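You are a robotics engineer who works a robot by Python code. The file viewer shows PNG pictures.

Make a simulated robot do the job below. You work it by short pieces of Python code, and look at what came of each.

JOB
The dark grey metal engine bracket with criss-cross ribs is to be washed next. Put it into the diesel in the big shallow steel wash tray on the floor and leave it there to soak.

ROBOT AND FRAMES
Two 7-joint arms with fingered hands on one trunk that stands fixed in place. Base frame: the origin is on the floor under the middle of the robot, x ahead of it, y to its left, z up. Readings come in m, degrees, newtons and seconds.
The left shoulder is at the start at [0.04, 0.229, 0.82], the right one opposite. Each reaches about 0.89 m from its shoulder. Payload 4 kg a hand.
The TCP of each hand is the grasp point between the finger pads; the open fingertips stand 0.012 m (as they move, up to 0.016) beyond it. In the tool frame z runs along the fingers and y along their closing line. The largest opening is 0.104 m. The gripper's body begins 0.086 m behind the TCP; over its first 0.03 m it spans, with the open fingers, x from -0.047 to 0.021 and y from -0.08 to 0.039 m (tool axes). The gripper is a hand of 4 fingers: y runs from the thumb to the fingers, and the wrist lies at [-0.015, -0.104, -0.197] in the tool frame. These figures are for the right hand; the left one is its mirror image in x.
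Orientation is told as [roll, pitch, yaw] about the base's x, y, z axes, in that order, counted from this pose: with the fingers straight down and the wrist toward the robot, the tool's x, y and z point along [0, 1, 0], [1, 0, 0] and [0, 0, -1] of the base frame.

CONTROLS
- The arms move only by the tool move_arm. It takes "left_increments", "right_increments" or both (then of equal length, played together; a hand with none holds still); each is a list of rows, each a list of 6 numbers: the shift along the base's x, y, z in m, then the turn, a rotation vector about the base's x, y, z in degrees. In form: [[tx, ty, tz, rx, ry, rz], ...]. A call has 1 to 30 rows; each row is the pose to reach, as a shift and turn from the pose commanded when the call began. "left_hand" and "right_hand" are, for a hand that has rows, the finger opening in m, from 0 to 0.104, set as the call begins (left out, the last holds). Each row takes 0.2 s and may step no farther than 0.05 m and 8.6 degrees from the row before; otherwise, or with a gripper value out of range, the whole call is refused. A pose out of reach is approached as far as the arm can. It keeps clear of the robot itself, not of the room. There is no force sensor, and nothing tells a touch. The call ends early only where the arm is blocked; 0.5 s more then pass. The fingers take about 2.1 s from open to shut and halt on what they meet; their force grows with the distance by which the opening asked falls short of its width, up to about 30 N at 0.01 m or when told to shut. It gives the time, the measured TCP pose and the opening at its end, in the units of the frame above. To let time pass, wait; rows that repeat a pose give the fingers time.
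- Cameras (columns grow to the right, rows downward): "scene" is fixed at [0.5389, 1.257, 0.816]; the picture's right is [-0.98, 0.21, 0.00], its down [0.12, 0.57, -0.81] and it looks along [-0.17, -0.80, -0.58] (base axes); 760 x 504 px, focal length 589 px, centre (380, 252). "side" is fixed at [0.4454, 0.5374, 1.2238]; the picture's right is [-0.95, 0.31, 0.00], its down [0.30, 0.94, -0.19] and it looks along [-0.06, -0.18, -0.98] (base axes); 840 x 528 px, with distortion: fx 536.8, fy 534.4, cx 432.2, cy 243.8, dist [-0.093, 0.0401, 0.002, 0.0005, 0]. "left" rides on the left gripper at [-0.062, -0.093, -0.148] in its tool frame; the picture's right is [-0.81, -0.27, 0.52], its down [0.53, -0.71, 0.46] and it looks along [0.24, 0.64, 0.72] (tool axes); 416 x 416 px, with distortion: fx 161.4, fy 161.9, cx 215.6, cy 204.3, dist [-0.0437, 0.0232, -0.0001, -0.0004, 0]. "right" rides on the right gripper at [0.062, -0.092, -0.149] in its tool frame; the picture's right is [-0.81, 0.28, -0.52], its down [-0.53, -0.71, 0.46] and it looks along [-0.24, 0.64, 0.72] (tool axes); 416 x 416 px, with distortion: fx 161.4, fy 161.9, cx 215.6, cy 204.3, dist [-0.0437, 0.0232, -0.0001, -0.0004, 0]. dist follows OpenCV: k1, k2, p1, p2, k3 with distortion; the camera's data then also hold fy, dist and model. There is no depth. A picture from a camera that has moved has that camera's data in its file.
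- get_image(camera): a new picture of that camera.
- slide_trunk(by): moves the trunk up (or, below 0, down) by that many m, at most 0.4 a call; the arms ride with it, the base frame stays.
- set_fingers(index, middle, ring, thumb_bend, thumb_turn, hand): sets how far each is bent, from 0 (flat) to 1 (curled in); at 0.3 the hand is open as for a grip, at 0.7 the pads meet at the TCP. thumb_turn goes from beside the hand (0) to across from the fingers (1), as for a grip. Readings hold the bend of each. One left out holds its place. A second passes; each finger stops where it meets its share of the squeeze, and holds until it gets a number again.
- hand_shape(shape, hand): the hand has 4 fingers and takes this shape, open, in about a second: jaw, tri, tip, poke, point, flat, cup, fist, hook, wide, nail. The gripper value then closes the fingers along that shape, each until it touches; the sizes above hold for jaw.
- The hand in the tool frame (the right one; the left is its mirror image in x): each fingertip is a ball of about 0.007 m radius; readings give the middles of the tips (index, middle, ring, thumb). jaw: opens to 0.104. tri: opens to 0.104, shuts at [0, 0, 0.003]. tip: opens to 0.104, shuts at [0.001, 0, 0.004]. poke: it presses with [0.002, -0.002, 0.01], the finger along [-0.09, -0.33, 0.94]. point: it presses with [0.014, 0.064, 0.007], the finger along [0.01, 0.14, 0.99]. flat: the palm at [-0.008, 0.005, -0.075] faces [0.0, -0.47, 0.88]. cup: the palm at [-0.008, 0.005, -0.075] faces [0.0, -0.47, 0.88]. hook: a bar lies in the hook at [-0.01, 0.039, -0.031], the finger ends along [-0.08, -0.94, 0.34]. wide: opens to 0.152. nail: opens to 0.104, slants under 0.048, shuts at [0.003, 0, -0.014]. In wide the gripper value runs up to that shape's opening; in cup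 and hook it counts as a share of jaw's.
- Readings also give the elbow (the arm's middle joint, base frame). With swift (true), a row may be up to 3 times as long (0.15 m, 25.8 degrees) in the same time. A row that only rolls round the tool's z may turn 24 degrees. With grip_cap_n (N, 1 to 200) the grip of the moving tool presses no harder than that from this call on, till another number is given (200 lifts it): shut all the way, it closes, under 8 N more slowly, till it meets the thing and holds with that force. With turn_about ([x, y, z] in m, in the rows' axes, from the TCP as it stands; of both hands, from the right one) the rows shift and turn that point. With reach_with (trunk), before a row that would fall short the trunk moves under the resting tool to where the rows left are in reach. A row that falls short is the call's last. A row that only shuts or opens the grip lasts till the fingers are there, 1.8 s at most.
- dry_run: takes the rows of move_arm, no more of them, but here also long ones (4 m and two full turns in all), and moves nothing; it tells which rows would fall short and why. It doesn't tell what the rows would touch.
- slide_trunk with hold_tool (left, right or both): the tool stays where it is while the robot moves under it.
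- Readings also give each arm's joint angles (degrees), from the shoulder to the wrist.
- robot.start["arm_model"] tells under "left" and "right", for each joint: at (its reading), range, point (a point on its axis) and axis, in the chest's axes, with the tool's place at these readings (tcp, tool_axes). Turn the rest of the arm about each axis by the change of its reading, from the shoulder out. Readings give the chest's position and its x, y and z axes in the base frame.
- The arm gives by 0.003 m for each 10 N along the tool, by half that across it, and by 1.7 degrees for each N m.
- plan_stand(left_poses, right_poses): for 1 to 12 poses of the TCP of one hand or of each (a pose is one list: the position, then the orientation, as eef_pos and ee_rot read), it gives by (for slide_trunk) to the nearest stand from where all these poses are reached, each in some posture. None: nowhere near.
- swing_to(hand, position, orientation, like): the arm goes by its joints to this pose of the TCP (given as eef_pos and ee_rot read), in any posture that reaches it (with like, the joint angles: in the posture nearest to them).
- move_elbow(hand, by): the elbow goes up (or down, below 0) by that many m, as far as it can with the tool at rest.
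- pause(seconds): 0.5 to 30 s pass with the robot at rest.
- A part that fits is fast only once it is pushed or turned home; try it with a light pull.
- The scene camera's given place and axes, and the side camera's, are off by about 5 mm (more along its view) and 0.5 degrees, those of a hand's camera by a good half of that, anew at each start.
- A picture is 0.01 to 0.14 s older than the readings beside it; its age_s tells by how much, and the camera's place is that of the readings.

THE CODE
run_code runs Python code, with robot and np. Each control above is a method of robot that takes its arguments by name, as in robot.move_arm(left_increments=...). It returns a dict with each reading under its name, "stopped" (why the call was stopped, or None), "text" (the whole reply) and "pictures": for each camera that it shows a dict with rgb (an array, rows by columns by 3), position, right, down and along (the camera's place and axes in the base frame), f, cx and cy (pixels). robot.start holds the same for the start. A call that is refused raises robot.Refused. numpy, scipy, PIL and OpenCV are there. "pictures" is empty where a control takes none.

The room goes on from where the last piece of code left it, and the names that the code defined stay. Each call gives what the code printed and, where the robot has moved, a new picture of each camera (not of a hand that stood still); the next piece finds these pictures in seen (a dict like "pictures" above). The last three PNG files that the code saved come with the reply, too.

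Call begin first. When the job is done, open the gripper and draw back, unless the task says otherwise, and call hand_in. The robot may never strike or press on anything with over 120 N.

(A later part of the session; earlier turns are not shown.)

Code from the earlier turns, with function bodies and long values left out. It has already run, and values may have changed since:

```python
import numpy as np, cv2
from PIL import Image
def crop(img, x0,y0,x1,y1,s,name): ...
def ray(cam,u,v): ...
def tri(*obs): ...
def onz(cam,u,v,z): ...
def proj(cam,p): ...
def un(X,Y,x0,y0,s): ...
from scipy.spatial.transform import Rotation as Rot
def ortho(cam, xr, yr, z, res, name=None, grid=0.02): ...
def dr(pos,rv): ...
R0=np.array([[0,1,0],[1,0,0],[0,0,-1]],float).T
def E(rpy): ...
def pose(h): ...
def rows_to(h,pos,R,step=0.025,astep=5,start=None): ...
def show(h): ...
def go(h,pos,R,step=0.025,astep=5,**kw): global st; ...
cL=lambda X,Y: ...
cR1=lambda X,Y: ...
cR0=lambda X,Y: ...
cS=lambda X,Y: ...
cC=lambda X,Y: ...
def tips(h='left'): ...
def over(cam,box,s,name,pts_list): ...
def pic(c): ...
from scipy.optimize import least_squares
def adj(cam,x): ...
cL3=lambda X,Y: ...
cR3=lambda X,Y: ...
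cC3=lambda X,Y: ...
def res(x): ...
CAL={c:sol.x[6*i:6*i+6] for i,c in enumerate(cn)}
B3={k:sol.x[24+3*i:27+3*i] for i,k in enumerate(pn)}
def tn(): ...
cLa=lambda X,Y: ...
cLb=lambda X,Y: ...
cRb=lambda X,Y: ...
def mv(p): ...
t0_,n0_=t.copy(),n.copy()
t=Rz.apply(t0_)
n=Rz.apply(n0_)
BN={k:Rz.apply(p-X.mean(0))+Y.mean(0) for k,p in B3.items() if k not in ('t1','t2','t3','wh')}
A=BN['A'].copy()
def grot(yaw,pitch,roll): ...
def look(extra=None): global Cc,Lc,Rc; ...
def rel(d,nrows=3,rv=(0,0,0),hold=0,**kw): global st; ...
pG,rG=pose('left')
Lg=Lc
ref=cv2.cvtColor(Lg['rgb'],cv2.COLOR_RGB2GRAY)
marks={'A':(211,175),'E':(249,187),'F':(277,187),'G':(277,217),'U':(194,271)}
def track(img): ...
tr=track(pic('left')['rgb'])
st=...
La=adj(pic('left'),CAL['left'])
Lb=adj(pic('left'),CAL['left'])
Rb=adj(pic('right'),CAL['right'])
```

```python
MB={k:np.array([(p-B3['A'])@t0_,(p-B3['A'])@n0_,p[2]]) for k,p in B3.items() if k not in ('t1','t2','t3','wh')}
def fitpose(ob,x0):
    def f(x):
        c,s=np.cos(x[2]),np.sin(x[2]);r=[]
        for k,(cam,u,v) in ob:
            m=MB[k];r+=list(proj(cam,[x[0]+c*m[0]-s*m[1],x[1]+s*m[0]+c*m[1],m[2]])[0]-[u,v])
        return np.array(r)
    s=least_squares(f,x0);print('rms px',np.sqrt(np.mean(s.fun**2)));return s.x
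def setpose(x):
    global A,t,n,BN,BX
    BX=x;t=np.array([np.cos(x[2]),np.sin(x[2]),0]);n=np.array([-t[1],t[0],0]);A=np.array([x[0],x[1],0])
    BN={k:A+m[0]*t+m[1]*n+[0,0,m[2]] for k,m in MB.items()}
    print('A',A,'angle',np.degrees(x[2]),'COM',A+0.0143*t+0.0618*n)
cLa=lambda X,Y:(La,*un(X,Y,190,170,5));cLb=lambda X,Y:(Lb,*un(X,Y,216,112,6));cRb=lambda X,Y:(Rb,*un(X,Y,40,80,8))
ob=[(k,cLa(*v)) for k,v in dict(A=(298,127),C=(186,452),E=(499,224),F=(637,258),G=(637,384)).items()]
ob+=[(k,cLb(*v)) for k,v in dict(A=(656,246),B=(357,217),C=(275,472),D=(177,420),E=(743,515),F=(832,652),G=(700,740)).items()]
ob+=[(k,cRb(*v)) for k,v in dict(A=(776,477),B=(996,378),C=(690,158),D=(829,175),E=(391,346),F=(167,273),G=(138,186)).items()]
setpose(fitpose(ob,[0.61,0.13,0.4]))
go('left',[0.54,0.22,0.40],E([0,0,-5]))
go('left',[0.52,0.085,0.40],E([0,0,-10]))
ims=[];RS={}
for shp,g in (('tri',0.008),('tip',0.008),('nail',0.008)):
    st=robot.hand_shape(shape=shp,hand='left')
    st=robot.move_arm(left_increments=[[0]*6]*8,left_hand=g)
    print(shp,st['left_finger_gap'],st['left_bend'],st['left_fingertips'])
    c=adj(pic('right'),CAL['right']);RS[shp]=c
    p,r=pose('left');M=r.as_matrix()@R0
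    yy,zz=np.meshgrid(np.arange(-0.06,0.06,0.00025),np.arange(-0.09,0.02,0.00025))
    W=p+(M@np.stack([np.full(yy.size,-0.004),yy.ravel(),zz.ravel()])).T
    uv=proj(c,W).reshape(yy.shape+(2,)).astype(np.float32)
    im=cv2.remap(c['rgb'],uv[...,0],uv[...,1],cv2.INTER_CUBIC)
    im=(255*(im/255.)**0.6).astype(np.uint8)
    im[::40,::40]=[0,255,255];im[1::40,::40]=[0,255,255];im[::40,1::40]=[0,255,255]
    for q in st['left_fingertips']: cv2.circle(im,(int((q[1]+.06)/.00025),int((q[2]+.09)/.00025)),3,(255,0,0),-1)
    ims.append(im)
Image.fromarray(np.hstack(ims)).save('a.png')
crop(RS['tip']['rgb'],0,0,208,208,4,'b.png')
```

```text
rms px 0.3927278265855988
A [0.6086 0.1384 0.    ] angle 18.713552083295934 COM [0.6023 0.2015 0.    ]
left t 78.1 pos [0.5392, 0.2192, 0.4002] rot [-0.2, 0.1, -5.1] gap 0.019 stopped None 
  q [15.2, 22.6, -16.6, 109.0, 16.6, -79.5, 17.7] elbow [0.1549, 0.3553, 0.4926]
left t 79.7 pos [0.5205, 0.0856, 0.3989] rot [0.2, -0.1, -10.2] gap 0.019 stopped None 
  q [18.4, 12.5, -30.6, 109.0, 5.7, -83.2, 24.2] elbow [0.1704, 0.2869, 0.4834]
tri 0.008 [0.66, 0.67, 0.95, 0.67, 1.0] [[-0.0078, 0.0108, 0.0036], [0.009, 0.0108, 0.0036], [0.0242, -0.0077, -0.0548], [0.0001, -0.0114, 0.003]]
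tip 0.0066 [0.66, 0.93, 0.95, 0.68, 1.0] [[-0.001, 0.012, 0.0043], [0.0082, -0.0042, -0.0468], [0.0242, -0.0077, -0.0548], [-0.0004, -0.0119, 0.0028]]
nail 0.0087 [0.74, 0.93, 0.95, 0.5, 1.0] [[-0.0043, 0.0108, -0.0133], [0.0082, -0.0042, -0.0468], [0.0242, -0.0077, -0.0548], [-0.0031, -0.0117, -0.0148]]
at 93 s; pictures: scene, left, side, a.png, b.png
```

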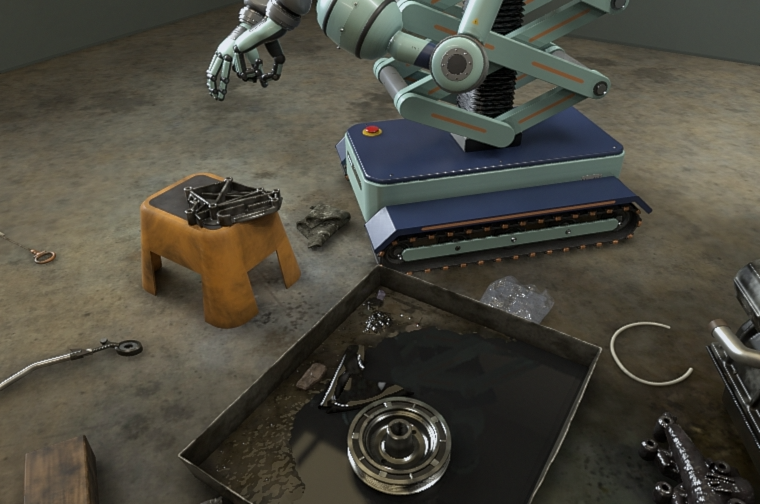

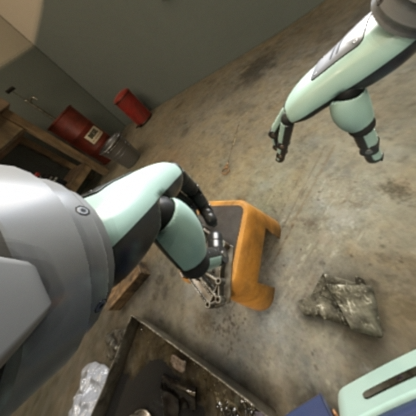

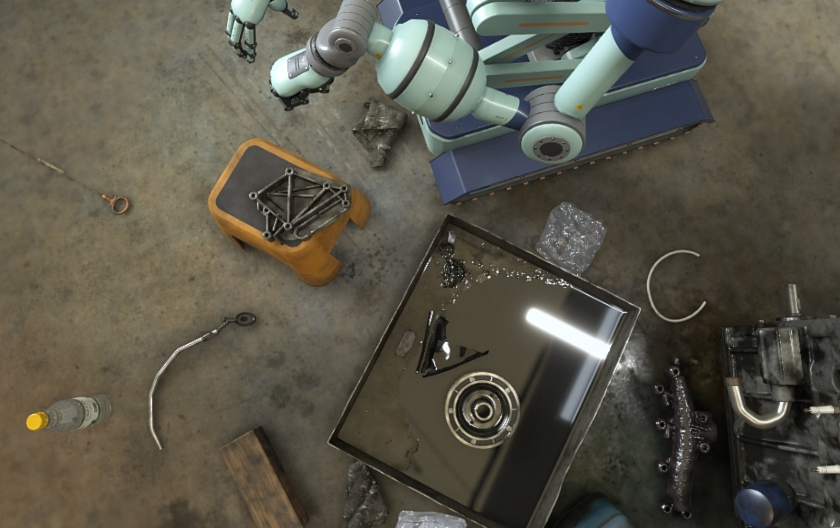

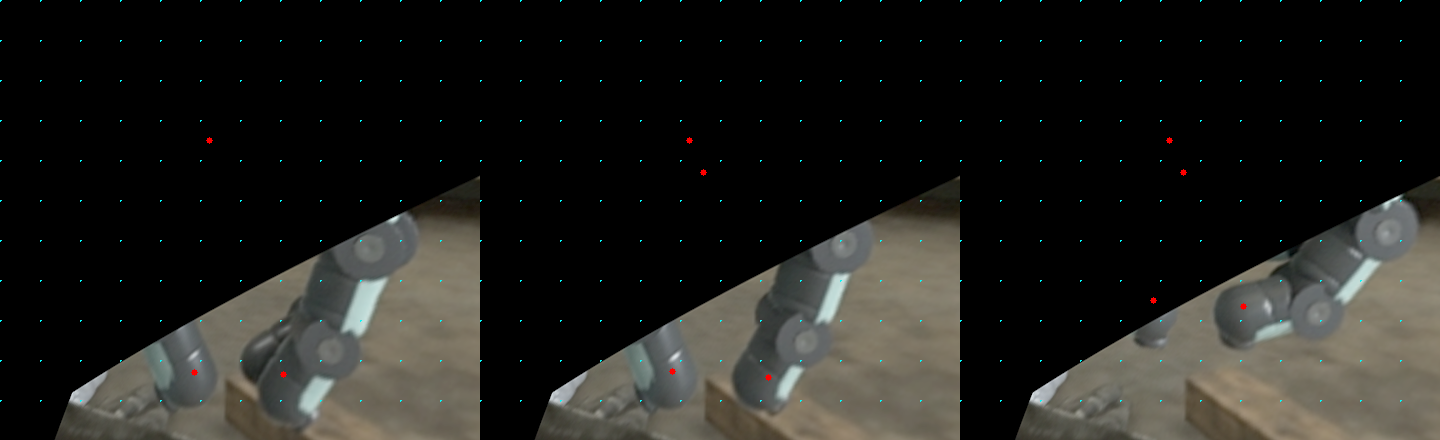

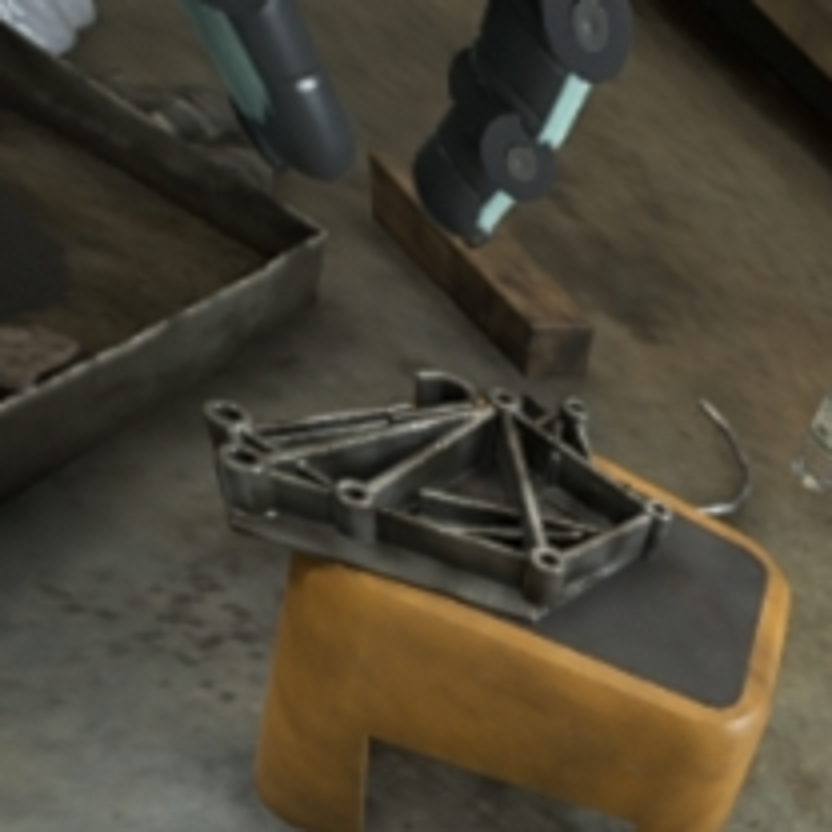

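```python
go('left',[0.55,0.20,0.38],E([0,0,-12]))
st=robot.hand_shape(shape='tri',hand='left')
rel([0,0,0],nrows=8,left_hand=0.015)
def acframe():
    global Cc0,us,ub
    Cc0=BN['C']*[1,1,0];us=(BN['A']-BN['C'])*[1,1,0];us/=np.linalg.norm(us);ub=np.array([-us[1],us[0],0])
acframe();print(us,ub)
def sb():
    for i,p in enumerate(tips()):
        if i!=2: print('  tip',i,'s',round((p-Cc0)@us,4),'b',round((p-Cc0)@ub,4),'z',round(p[2],4))
yawg=np.degrees(np.arctan2(ub[1],ub[0]))-3
Rg=grot(yawg,0,0)
G=Cc0+0.0488*us-0.0015*ub+[0,0,0.219];print(G,yawg)
go('left',[G[0],G[1],0.27],Rg)
go('left',[G[0],G[1],0.246],Rg,step=0.008);sb()
T=tips()[[0,1,3]];T[:,2]=0.2155
look(T)
```

```text
left t 93.9 pos [0.5489, 0.1989, 0.3797] rot [-0.1, 0.3, -12.1] gap 0.0087 stopped None 
  q [17.4, 23.8, -21.2, 104.0, 20.6, -73.9, 14.0] elbow [0.1591, 0.3553, 0.4987]
left t 98.2 pos [0.5489, 0.1985, 0.3797] rot [-0.1, 0.2, -12.0] gap 0.0152 stopped None 
  q [17.3, 23.7, -21.2, 104.1, 20.4, -73.9, 14.1] elbow [0.1633, 0.3559, 0.5005]
[-0.2704 -0.9627 -0.    ] [ 0.9627 -0.2704  0.    ]
[0.6237 0.1979 0.219 ] -18.68907996657716
left t 99.9 pos [0.6258, 0.1977, 0.2702] rot [-0.2, -0.3, -18.6] gap 0.0152 stopped None 
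  q [27.5, 17.6, -26.1, 68.1, 28.4, -49.7, -3.5] elbow [0.2174, 0.321, 0.5163]
left t 100.9 pos [0.6212, 0.198, 0.2444] rot [0.3, 0.3, -18.7] gap 0.0152 stopped None 
  q [27.6, 16.4, -26.7, 63.5, 28.2, -46.3, -4.8] elbow [0.2208, 0.3149, 0.5111]
  tip 0 s 0.0595 b 0.0099 z 0.2404
  tip 1 s 0.0407 b 0.0099 z 0.2409
  tip 3 s 0.0486 b -0.0192 z 0.2413
at 101 s; pictures: scene, left, side, a.png, b.png, c.png
```

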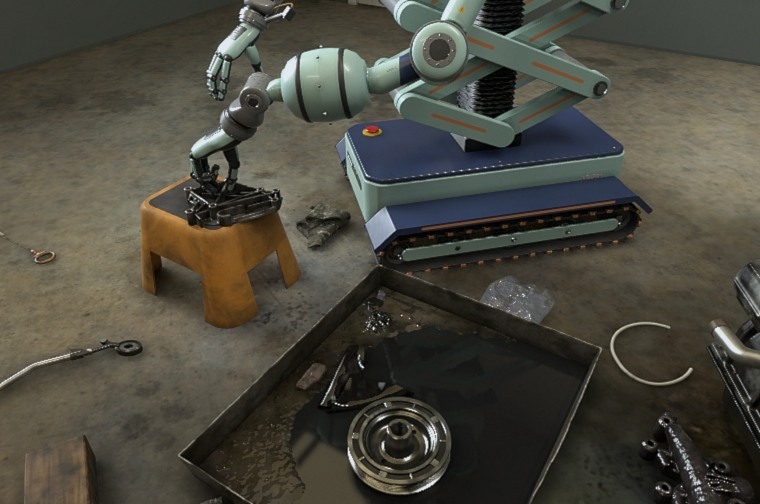

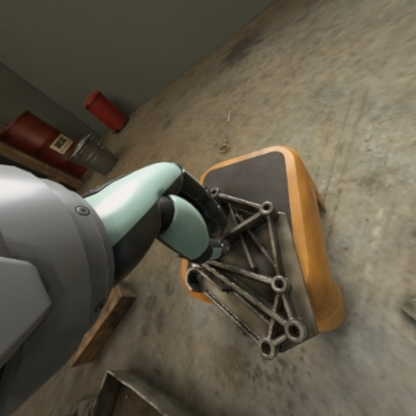

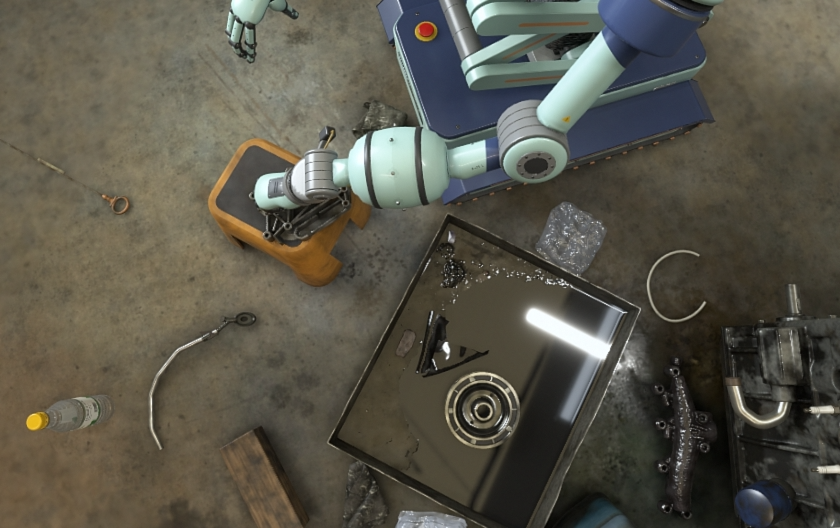

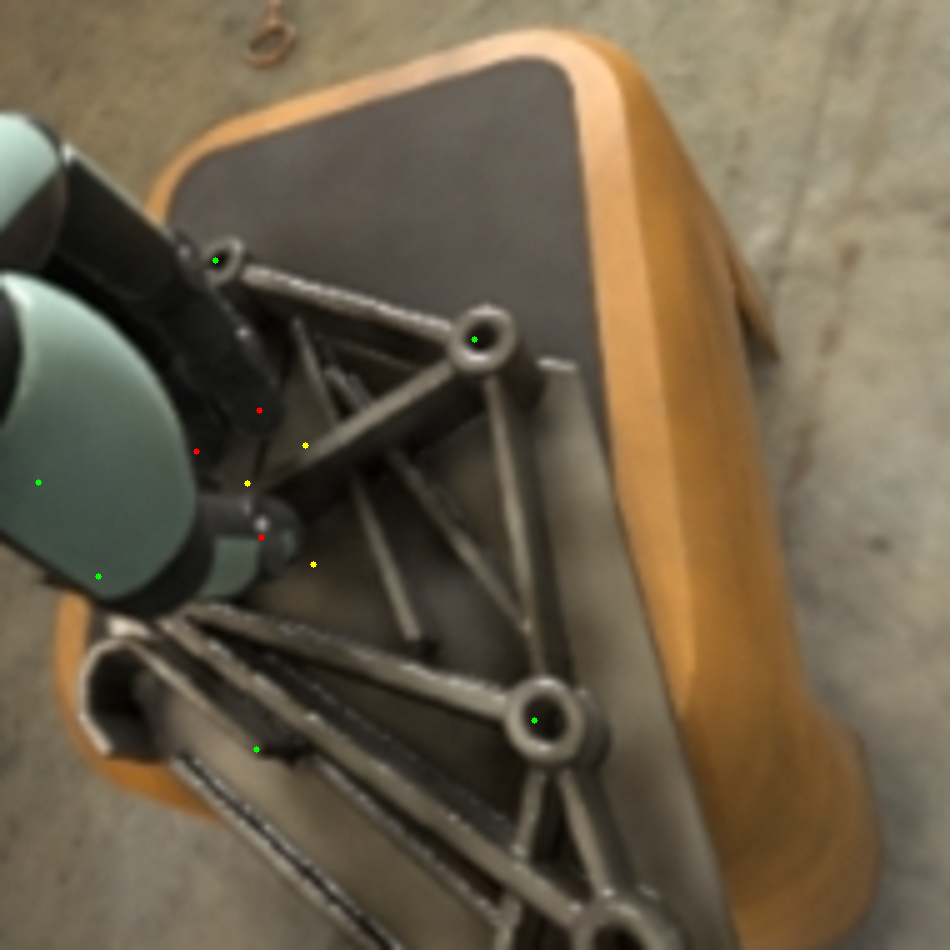

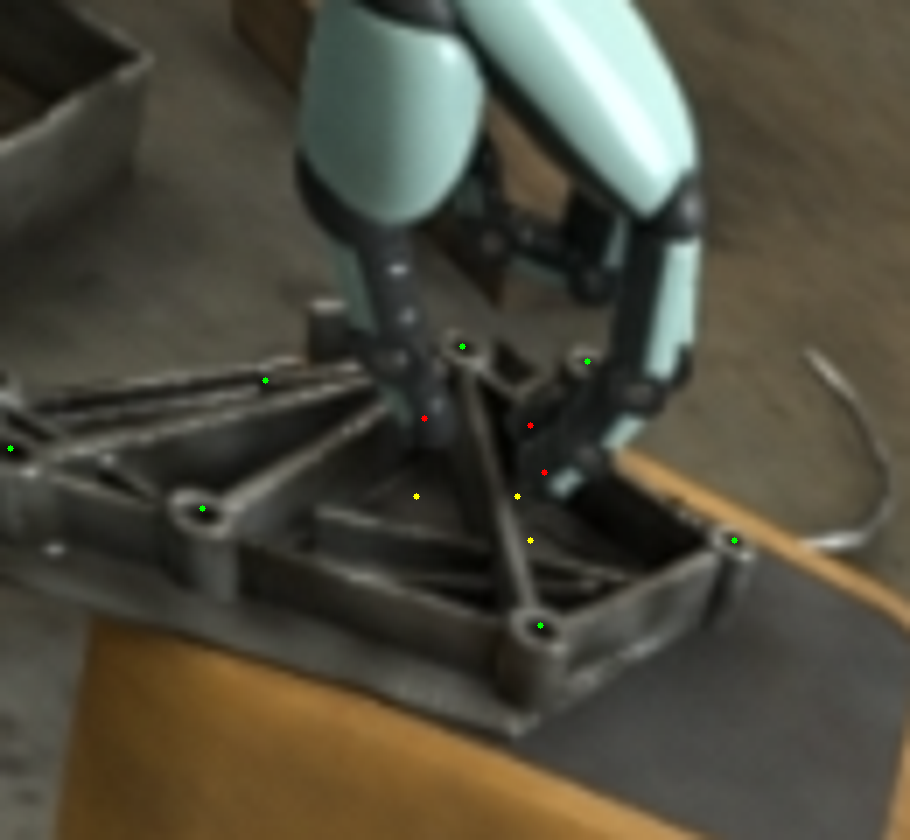

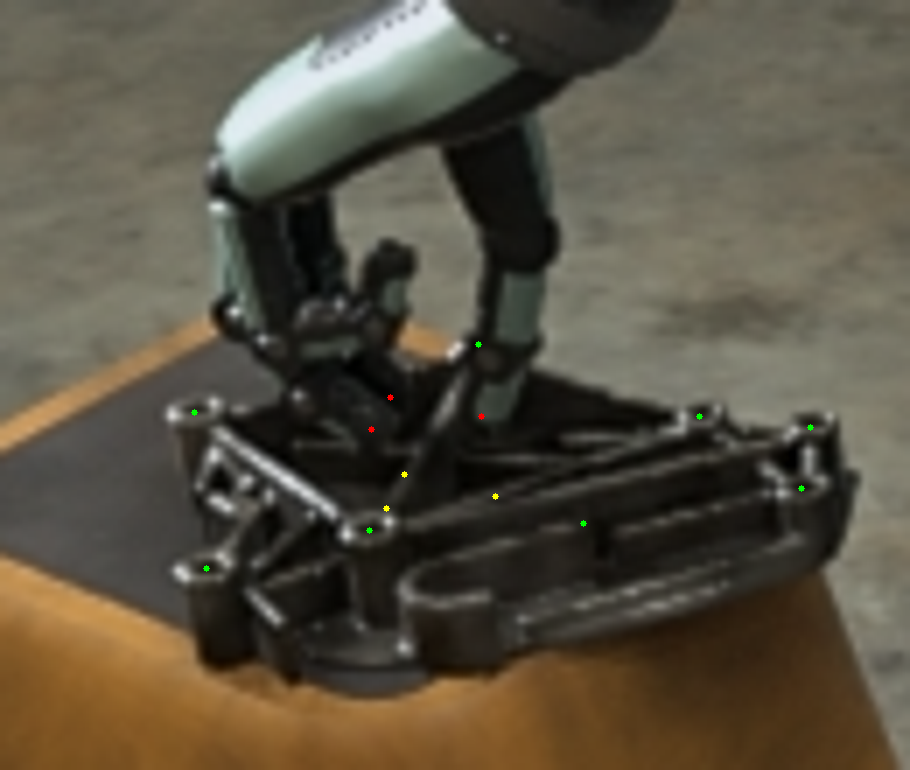

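```python
rel(0.002*ub-0.001*us+[0,0,-0.003]);sb()
rel([0,0,-0.010],nrows=4);sb()
rel([0,0,-0.007],nrows=4);sb()
rel([0,0,-0.005],nrows=3);sb()
look()
```

```text
left t 102.0 pos [0.6243, 0.1986, 0.2426] rot [0.4, 0.4, -19.0] gap 0.0152 stopped None 
  q [28.0, 16.1, -26.8, 62.1, 28.5, -45.5, -5.5] elbow [0.2212, 0.3103, 0.5124]
  tip 0 s 0.0582 b 0.0127 z 0.2385
  tip 1 s 0.0393 b 0.0128 z 0.2391
  tip 3 s 0.0471 b -0.0163 z 0.2395
left t 103.1 pos [0.6254, 0.1998, 0.2327] rot [0.2, 0.3, -18.6] gap 0.0152 stopped None 
  q [28.5, 15.4, -27.0, 59.4, 29.0, -43.6, -6.5] elbow [0.2252, 0.3092, 0.5147]
  tip 0 s 0.0566 b 0.0135 z 0.2287
  tip 1 s 0.0378 b 0.0134 z 0.2292
  tip 3 s 0.0457 b -0.0156 z 0.2296
left t 104.3 pos [0.6236, 0.1975, 0.2245] rot [0.3, 0.2, -18.8] gap 0.0152 stopped None 
  q [28.6, 15.0, -27.1, 57.8, 29.1, -42.3, -7.1] elbow [0.2228, 0.3051, 0.5132]
  tip 0 s 0.0594 b 0.0123 z 0.2205
  tip 1 s 0.0405 b 0.0124 z 0.221
  tip 3 s 0.0484 b -0.0167 z 0.2214
left t 105.2 pos [0.6246, 0.198, 0.2208] rot [0.3, 0.3, -18.8] gap 0.015 stopped None 
  q [29.0, 14.7, -27.2, 56.2, 29.6, -41.3, -7.9] elbow [0.2286, 0.3024, 0.5172]
  tip 0 s 0.0586 b 0.0132 z 0.2168
  tip 1 s 0.0398 b 0.0132 z 0.2173
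  tip 3 s 0.0476 b -0.0159 z 0.2177
at 105 s; pictures: scene, left, side, a.png, b.png, c.png
```

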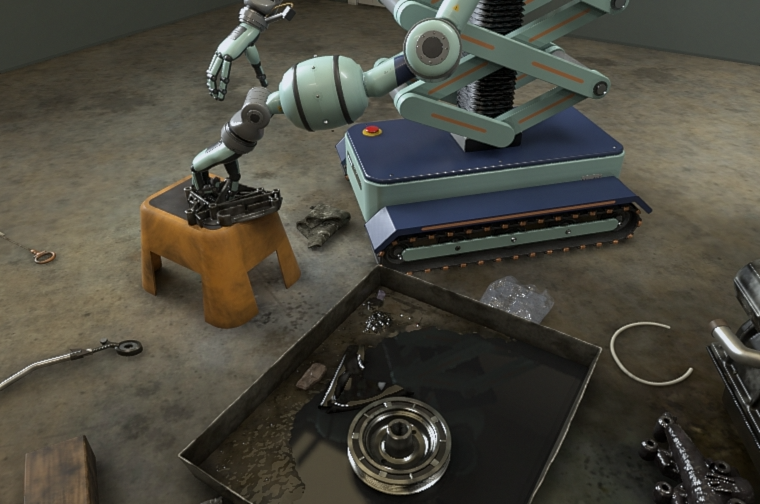

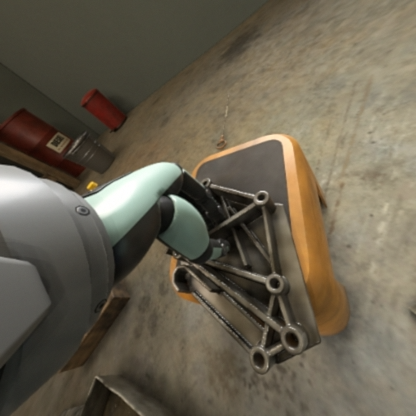

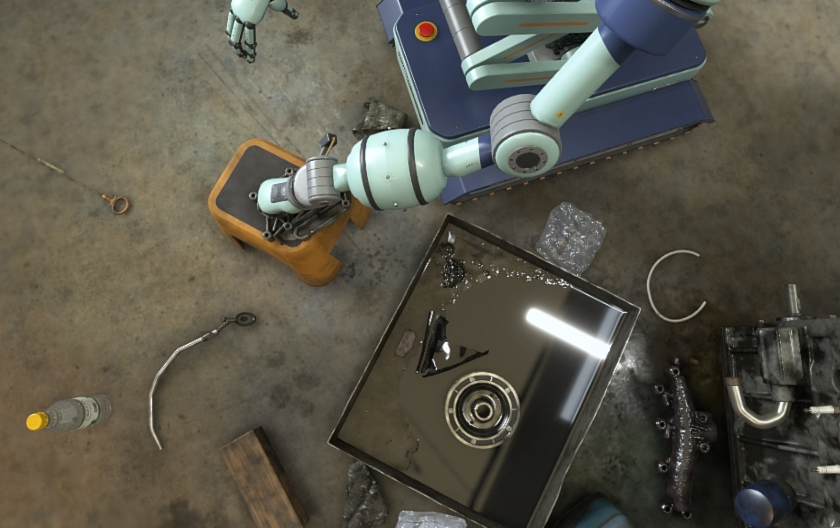

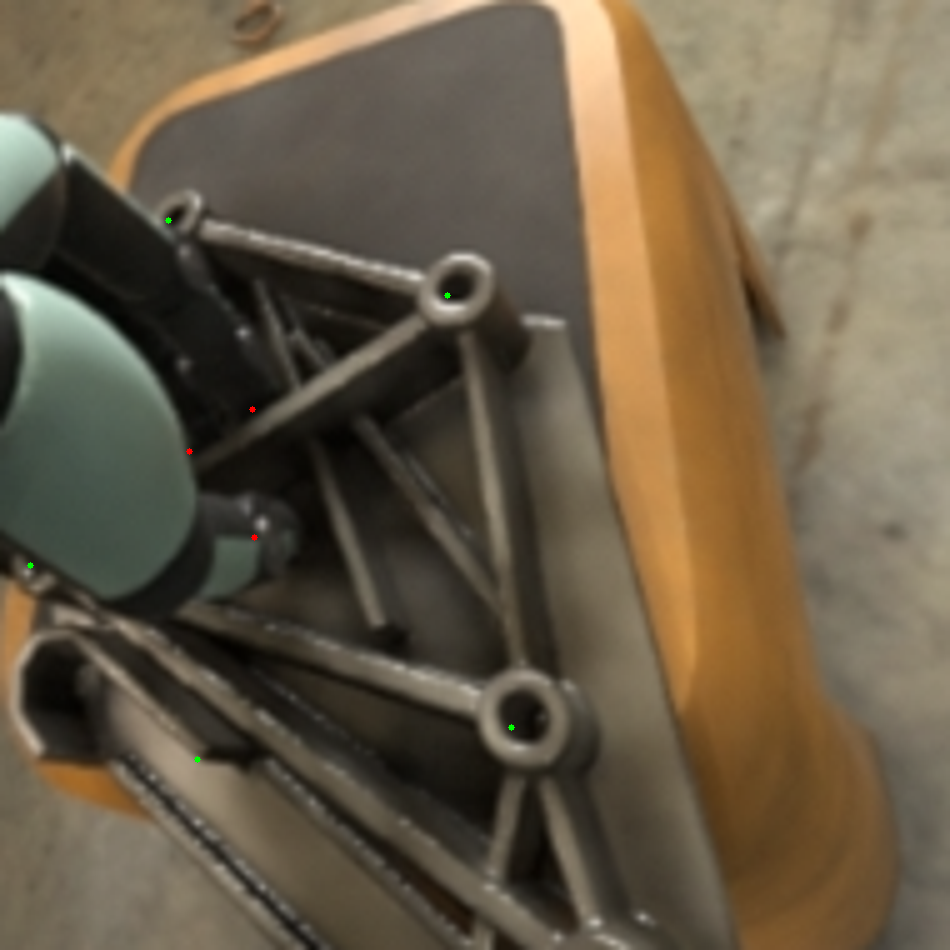

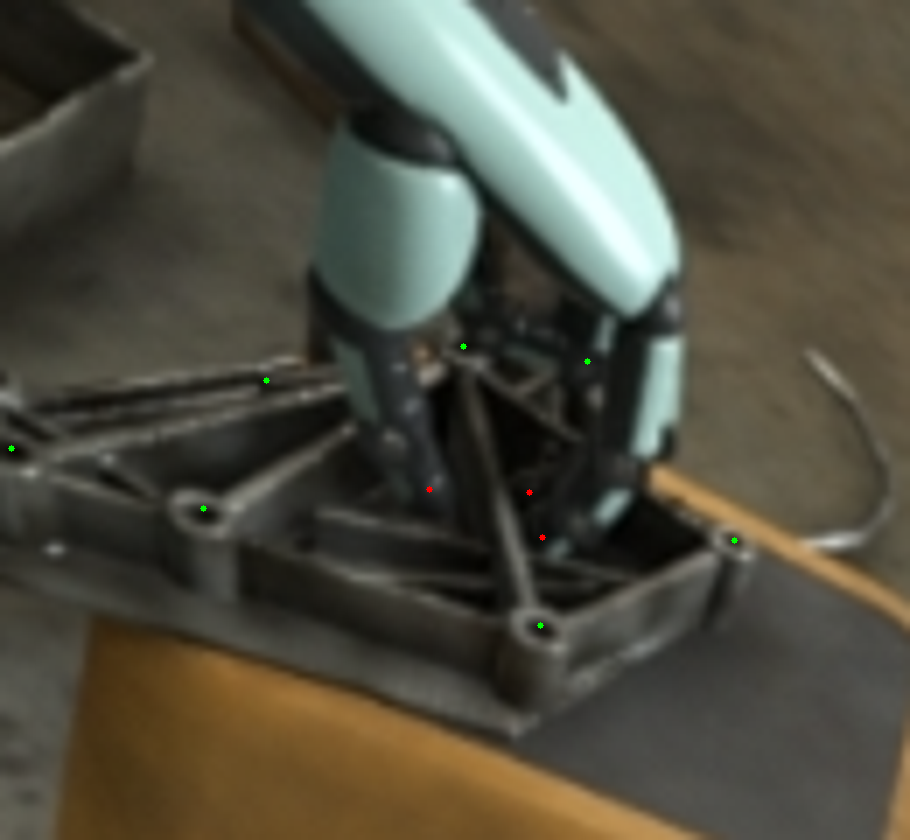

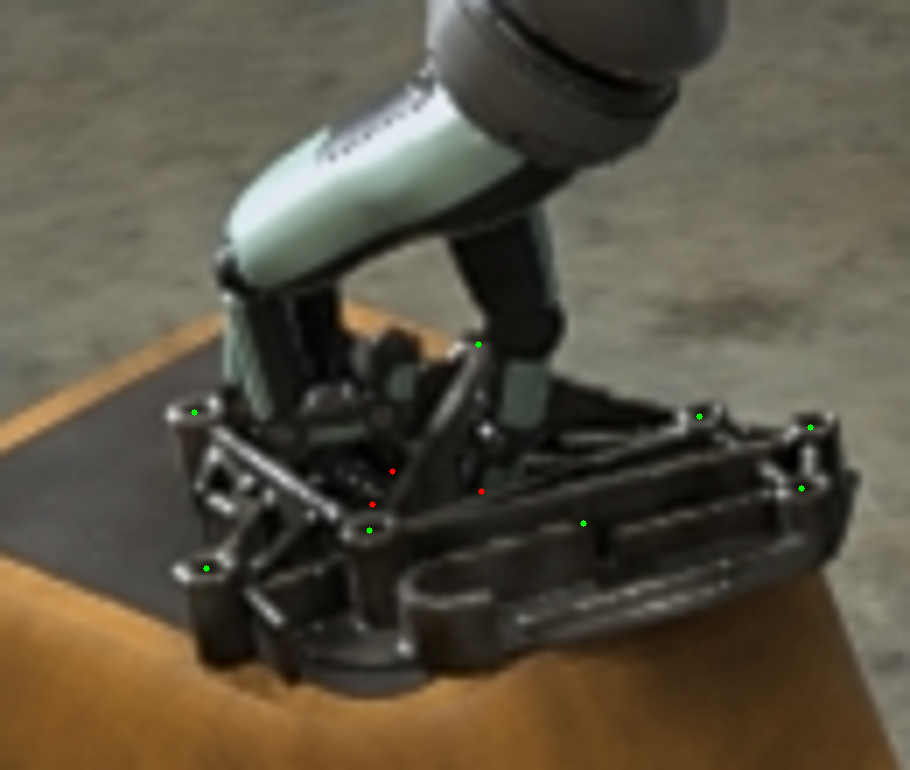

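```python
rel(0.001*ub+[0,0,-0.002],nrows=2);sb()
rel([0,0,0],nrows=6,left_hand=0.0);sb();print(st['left_bend'])
st=robot.pause(seconds=0.6);show('left')
Lg=adj(pic('left'),CAL['left']);ref=cv2.cvtColor(Lg['rgb'],cv2.COLOR_RGB2GRAY)
marks={k:tuple(np.round(proj(Lg,BN[k])[0]+[1,-1]).astype(int)) for k in 'ABEFG'};print(marks)
rel([0.021,-0.013,0.001],nrows=8);print(track(pic('left')['rgb']),st['left_bend'])
def look2():
    global Lc,Rc,Cc
    Lc=adj(pic('left'),CAL['left']);Rc=adj(pic('right'),CAL['right']);Cc=adj(pic('scene'),CAL['scene'])
    crop(Lc['rgb'],150,160,340,390,4,'a.png');crop(Rc['rgb'],50,60,200,180,7,'b.png');crop(Cc['rgb'],150,130,300,245,7,'c.png')
look2()
```

```text
left t 106.1 pos [0.6258, 0.1966, 0.2192] rot [0.3, 0.2, -18.8] gap 0.0155 stopped None 
  q [29.1, 14.5, -27.3, 55.6, 29.6, -40.8, -8.0] elbow [0.2257, 0.3026, 0.5143]
  tip 0 s 0.0596 b 0.0147 z 0.2152
  tip 1 s 0.0408 b 0.0147 z 0.2157
  tip 3 s 0.0486 b -0.0143 z 0.2161
left t 108.2 pos [0.6259, 0.1966, 0.2192] rot [0.3, -0.1, -18.7] gap 0.0002 stopped None 
  q [29.0, 14.5, -27.2, 55.7, 29.6, -40.6, -8.0] elbow [0.229, 0.3013, 0.5146]
  tip 0 s 0.0575 b 0.0036 z 0.2154
  tip 1 s 0.0411 b 0.0061 z 0.2164
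  tip 3 s 0.05 b -0.0041 z 0.2169
[0.71, 0.71, 1.0, 0.7, 1.0]
left t 108.8 pos [0.6259, 0.1966, 0.2191] rot [0.3, 0.0, -18.9] gap 0.0002 stopped None 
  q [29.0, 14.5, -27.2, 55.7, 29.6, -40.7, -8.0] elbow [0.229, 0.3013, 0.5146]
{'A': (np.int64(261), np.int64(197)), 'B': (np.int64(204), np.int64(182)), 'E': (np.int64(274), np.int64(284)), 'F': (np.int64(291), np.int64(341)), 'G': (np.int64(257), np.int64(362))}
left t 110.8 pos [0.6456, 0.1837, 0.2192] rot [0.3, 0.0, -18.6] gap 0.0002 stopped None 
  q [33.4, 11.4, -27.9, 48.1, 30.0, -38.5, -9.6] elbow [0.251, 0.2825, 0.5246]
{'A': (0.25, 2.25, 0.98), 'B': (1.0, 0.0, 0.91), 'E': (-3.25, 3.75, 0.99), 'F': (-6.0, 4.5, 0.99), 'G': (-6.0, 2.25, 0.99)} [0.71, 0.71, 1.0, 0.7, 1.0]
at 111 s; pictures: scene, left, side, a.png, b.png, c.png
```

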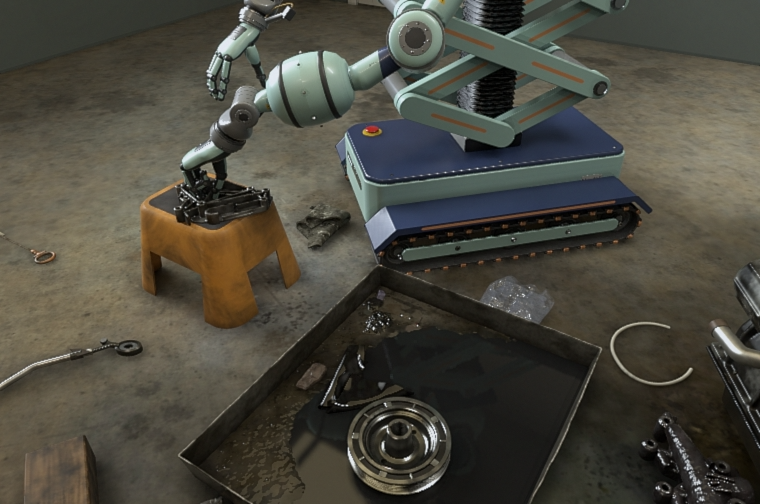

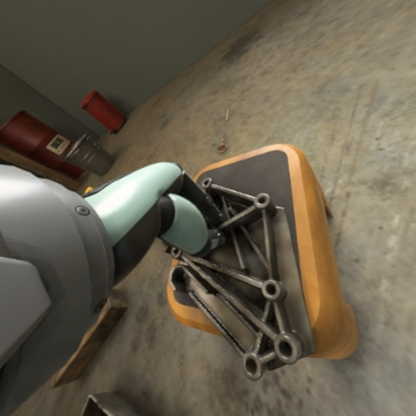

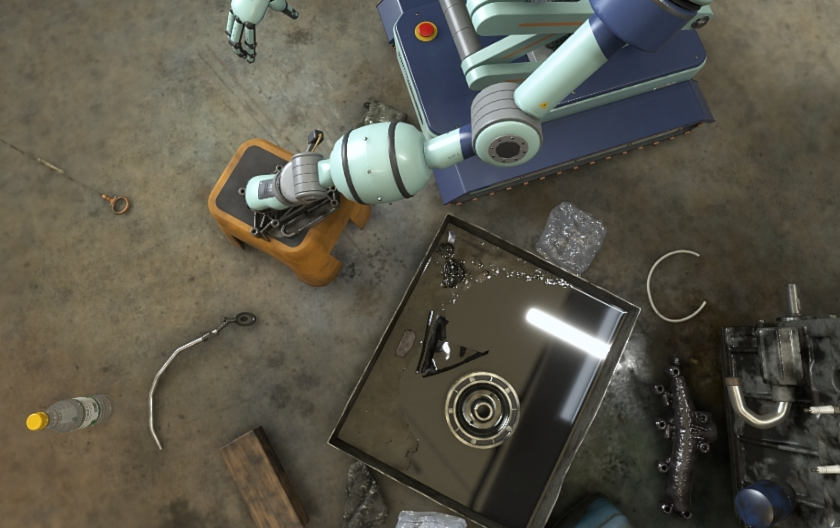

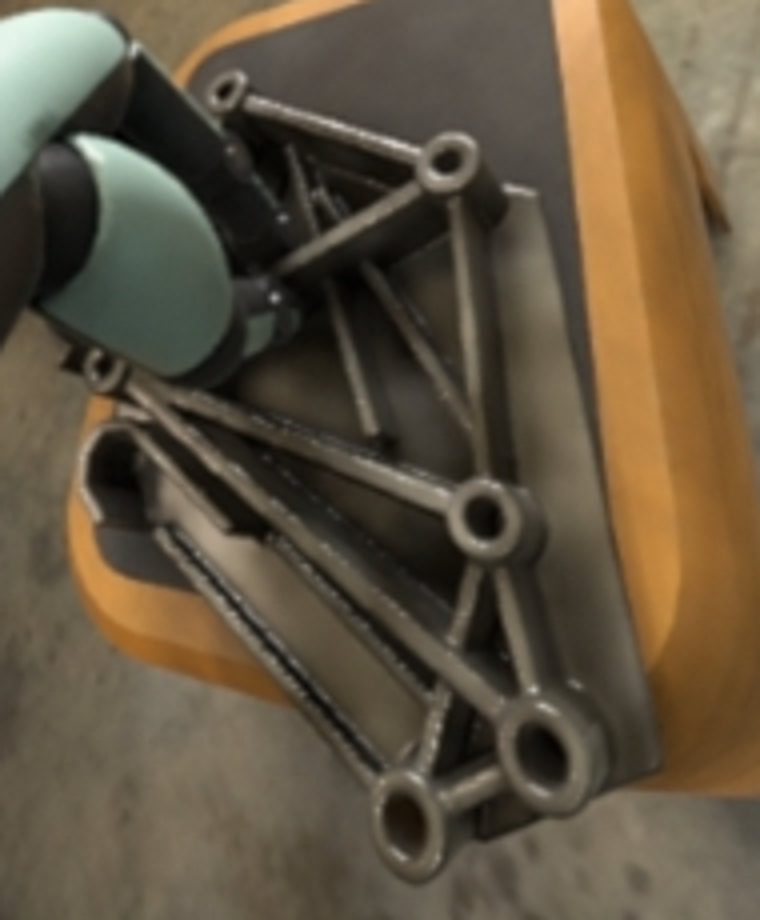

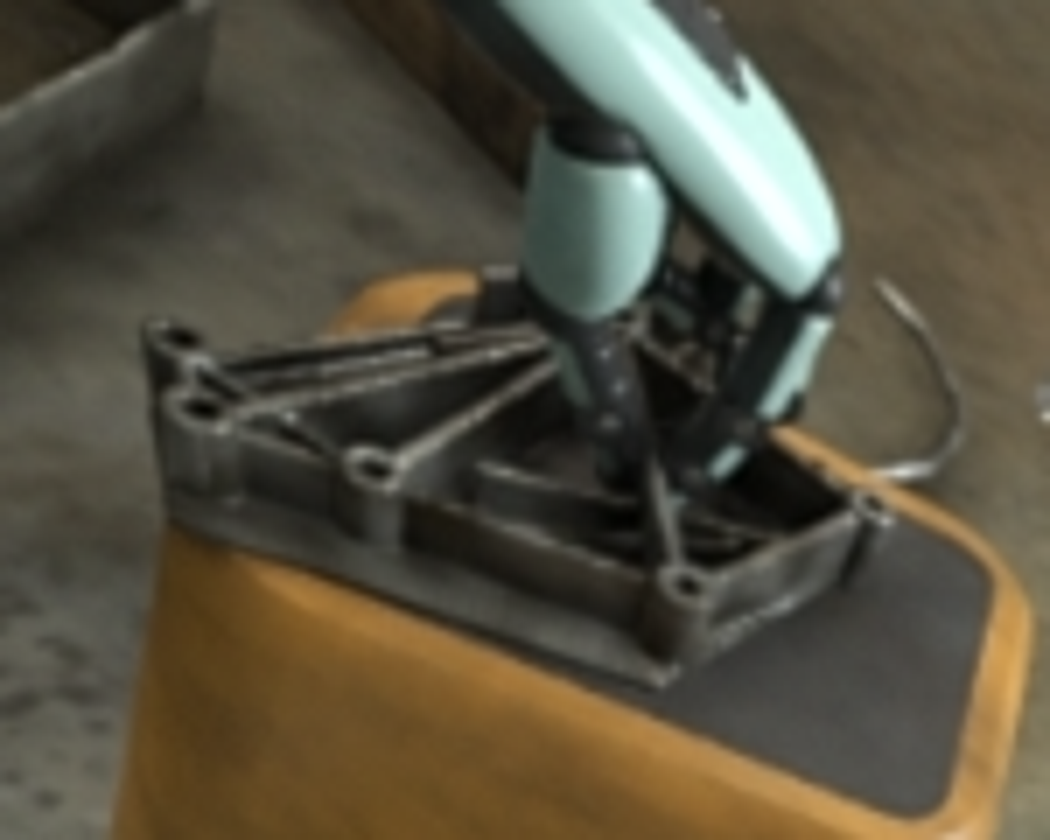

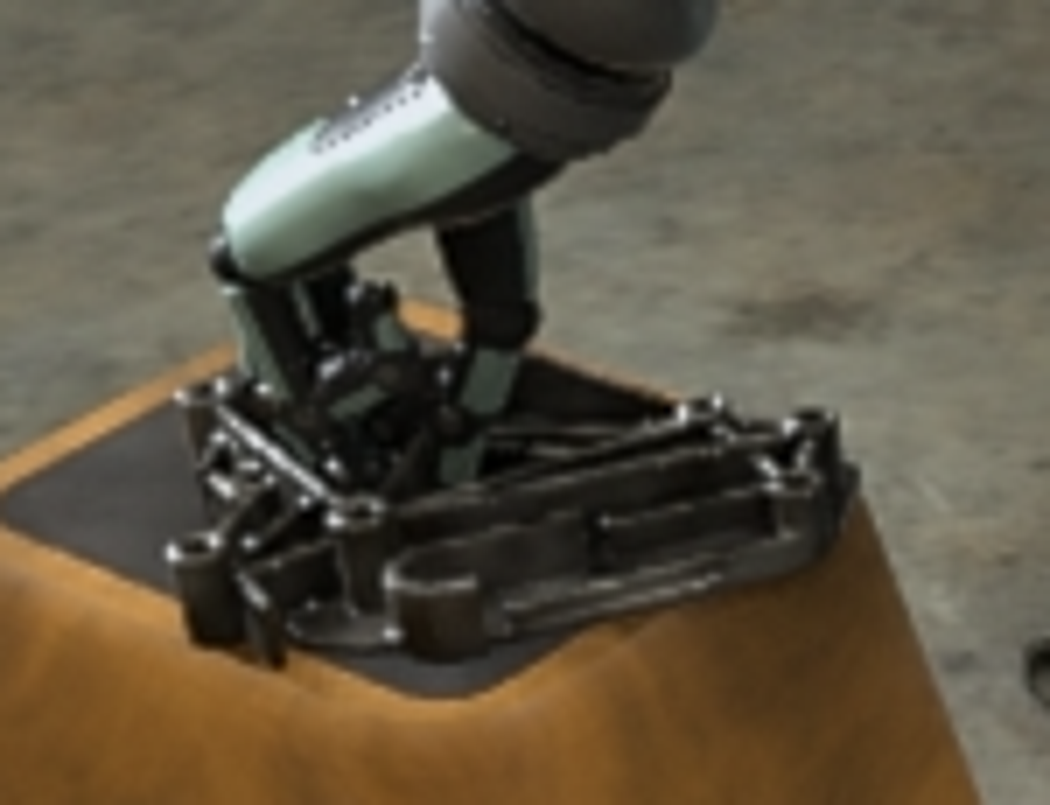

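```python
def match(refg,g,u,v,u0,v0,h=7,S=14):
    T=cv2.resize(cv2.getRectSubPix(refg,(2*h+1,2*h+1),(float(u),float(v))),None,fx=4,fy=4,interpolation=cv2.INTER_CUBIC)
    I=cv2.resize(cv2.getRectSubPix(g,(2*(h+S)+1,2*(h+S)+1),(float(u0),float(v0))),None,fx=4,fy=4,interpolation=cv2.INTER_CUBIC)
    r=cv2.matchTemplate(I,T,cv2.TM_CCOEFF_NORMED);_,mx,_,loc=cv2.minMaxLoc(r)
    return u0+loc[0]/4-S,v0+loc[1]/4-S,mx
TK={k:un(*v,150,160,4) for k,v in dict(A=(447,159),B=(228,90),C=(103,369),E=(486,518),F=(544,754),G=(405,822)).items()}
TKg=cv2.cvtColor(Lc['rgb'],cv2.COLOR_RGB2GRAY)
PX=np.r_[0.628,0.127,0,0,0,0.28]
pinchB=MB['C']*[1,1,0]+0.049*(MB['A']-MB['C'])*[1,1,0]/0.1102+[0,0,0.216]
def bp(x,m): return x[:3]+Rot.from_rotvec(x[3:]).apply(np.array(m)-[0,0,0.2])+[0,0,0.2]
def fit6(cam,TK):
    f=lambda x: np.concatenate([proj(cam,bp(x,MB[k]))[0]-np.array(TK[k]) for k in TK])
    s=least_squares(f,PX);return s.x,np.sqrt(np.mean(s.fun**2))
def step_track(verbose=True):
    global TK,TKg,PX,Lc
    Lc=adj(pic('left'),CAL['left']);g=cv2.cvtColor(Lc['rgb'],cv2.COLOR_RGB2GRAY);sc=[]
    for k,(u,v) in TK.items():
        a,b,m=match(TKg,g,u,v,u,v);TK[k]=(a,b);sc.append(round(m,2))
    TKg=g;PX,e=fit6(Lc,TK)
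    p,r=pose('left');M=r.as_matrix()@R0
    pin=M.T@(bp(PX,pinchB)-p)
    up=M.T@Rot.from_rotvec(PX[3:]).apply([0,0,1])
    print('   rms %.2f'%e,sc,'pinch pt in tool',pin,'up in tool',np.round(np.degrees(np.arcsin(up[:2])),1),'bottom z',{k:round(bp(PX,MB[k]*[1,1,0]+[0,0,0.2])[2],3) for k in 'ABDFG'})
    return pin
pin0=step_track()
for i in range(4):
    rel([0,0,0.004],nrows=3);pin=step_track()
    if pin[2]-pin0[2]>0.005: break
look2()
```

```text
rms 0.44 [1.0, 1.0, 1.0, 1.0, 1.0, 1.0] pinch pt in tool [-0.001  -0.0022  0.0033] up in tool [0.5 0.3] bottom z {'A': np.float64(0.2), 'B': np.float64(0.2), 'D': np.float64(0.199), 'F': np.float64(0.201), 'G': np.float64(0.2)}
left t 111.9 pos [0.6463, 0.1856, 0.2248] rot [0.3, -0.1, -18.6] gap 0.0002 stopped None 
  q [33.4, 11.7, -27.7, 49.3, 29.8, -39.5, -9.1] elbow [0.252, 0.2855, 0.5279]
   rms 0.49 [0.97, 0.95, 0.78, 0.98, 0.98, 0.97] pinch pt in tool [-0.0015  0.0003  0.0088] up in tool [0.3 0.6] bottom z {'A': np.float64(0.2), 'B': np.float64(0.199), 'D': np.float64(0.2), 'F': np.float64(0.201), 'G': np.float64(0.201)}
at 112 s; pictures: scene, left, side, a.png, b.png, c.png
```

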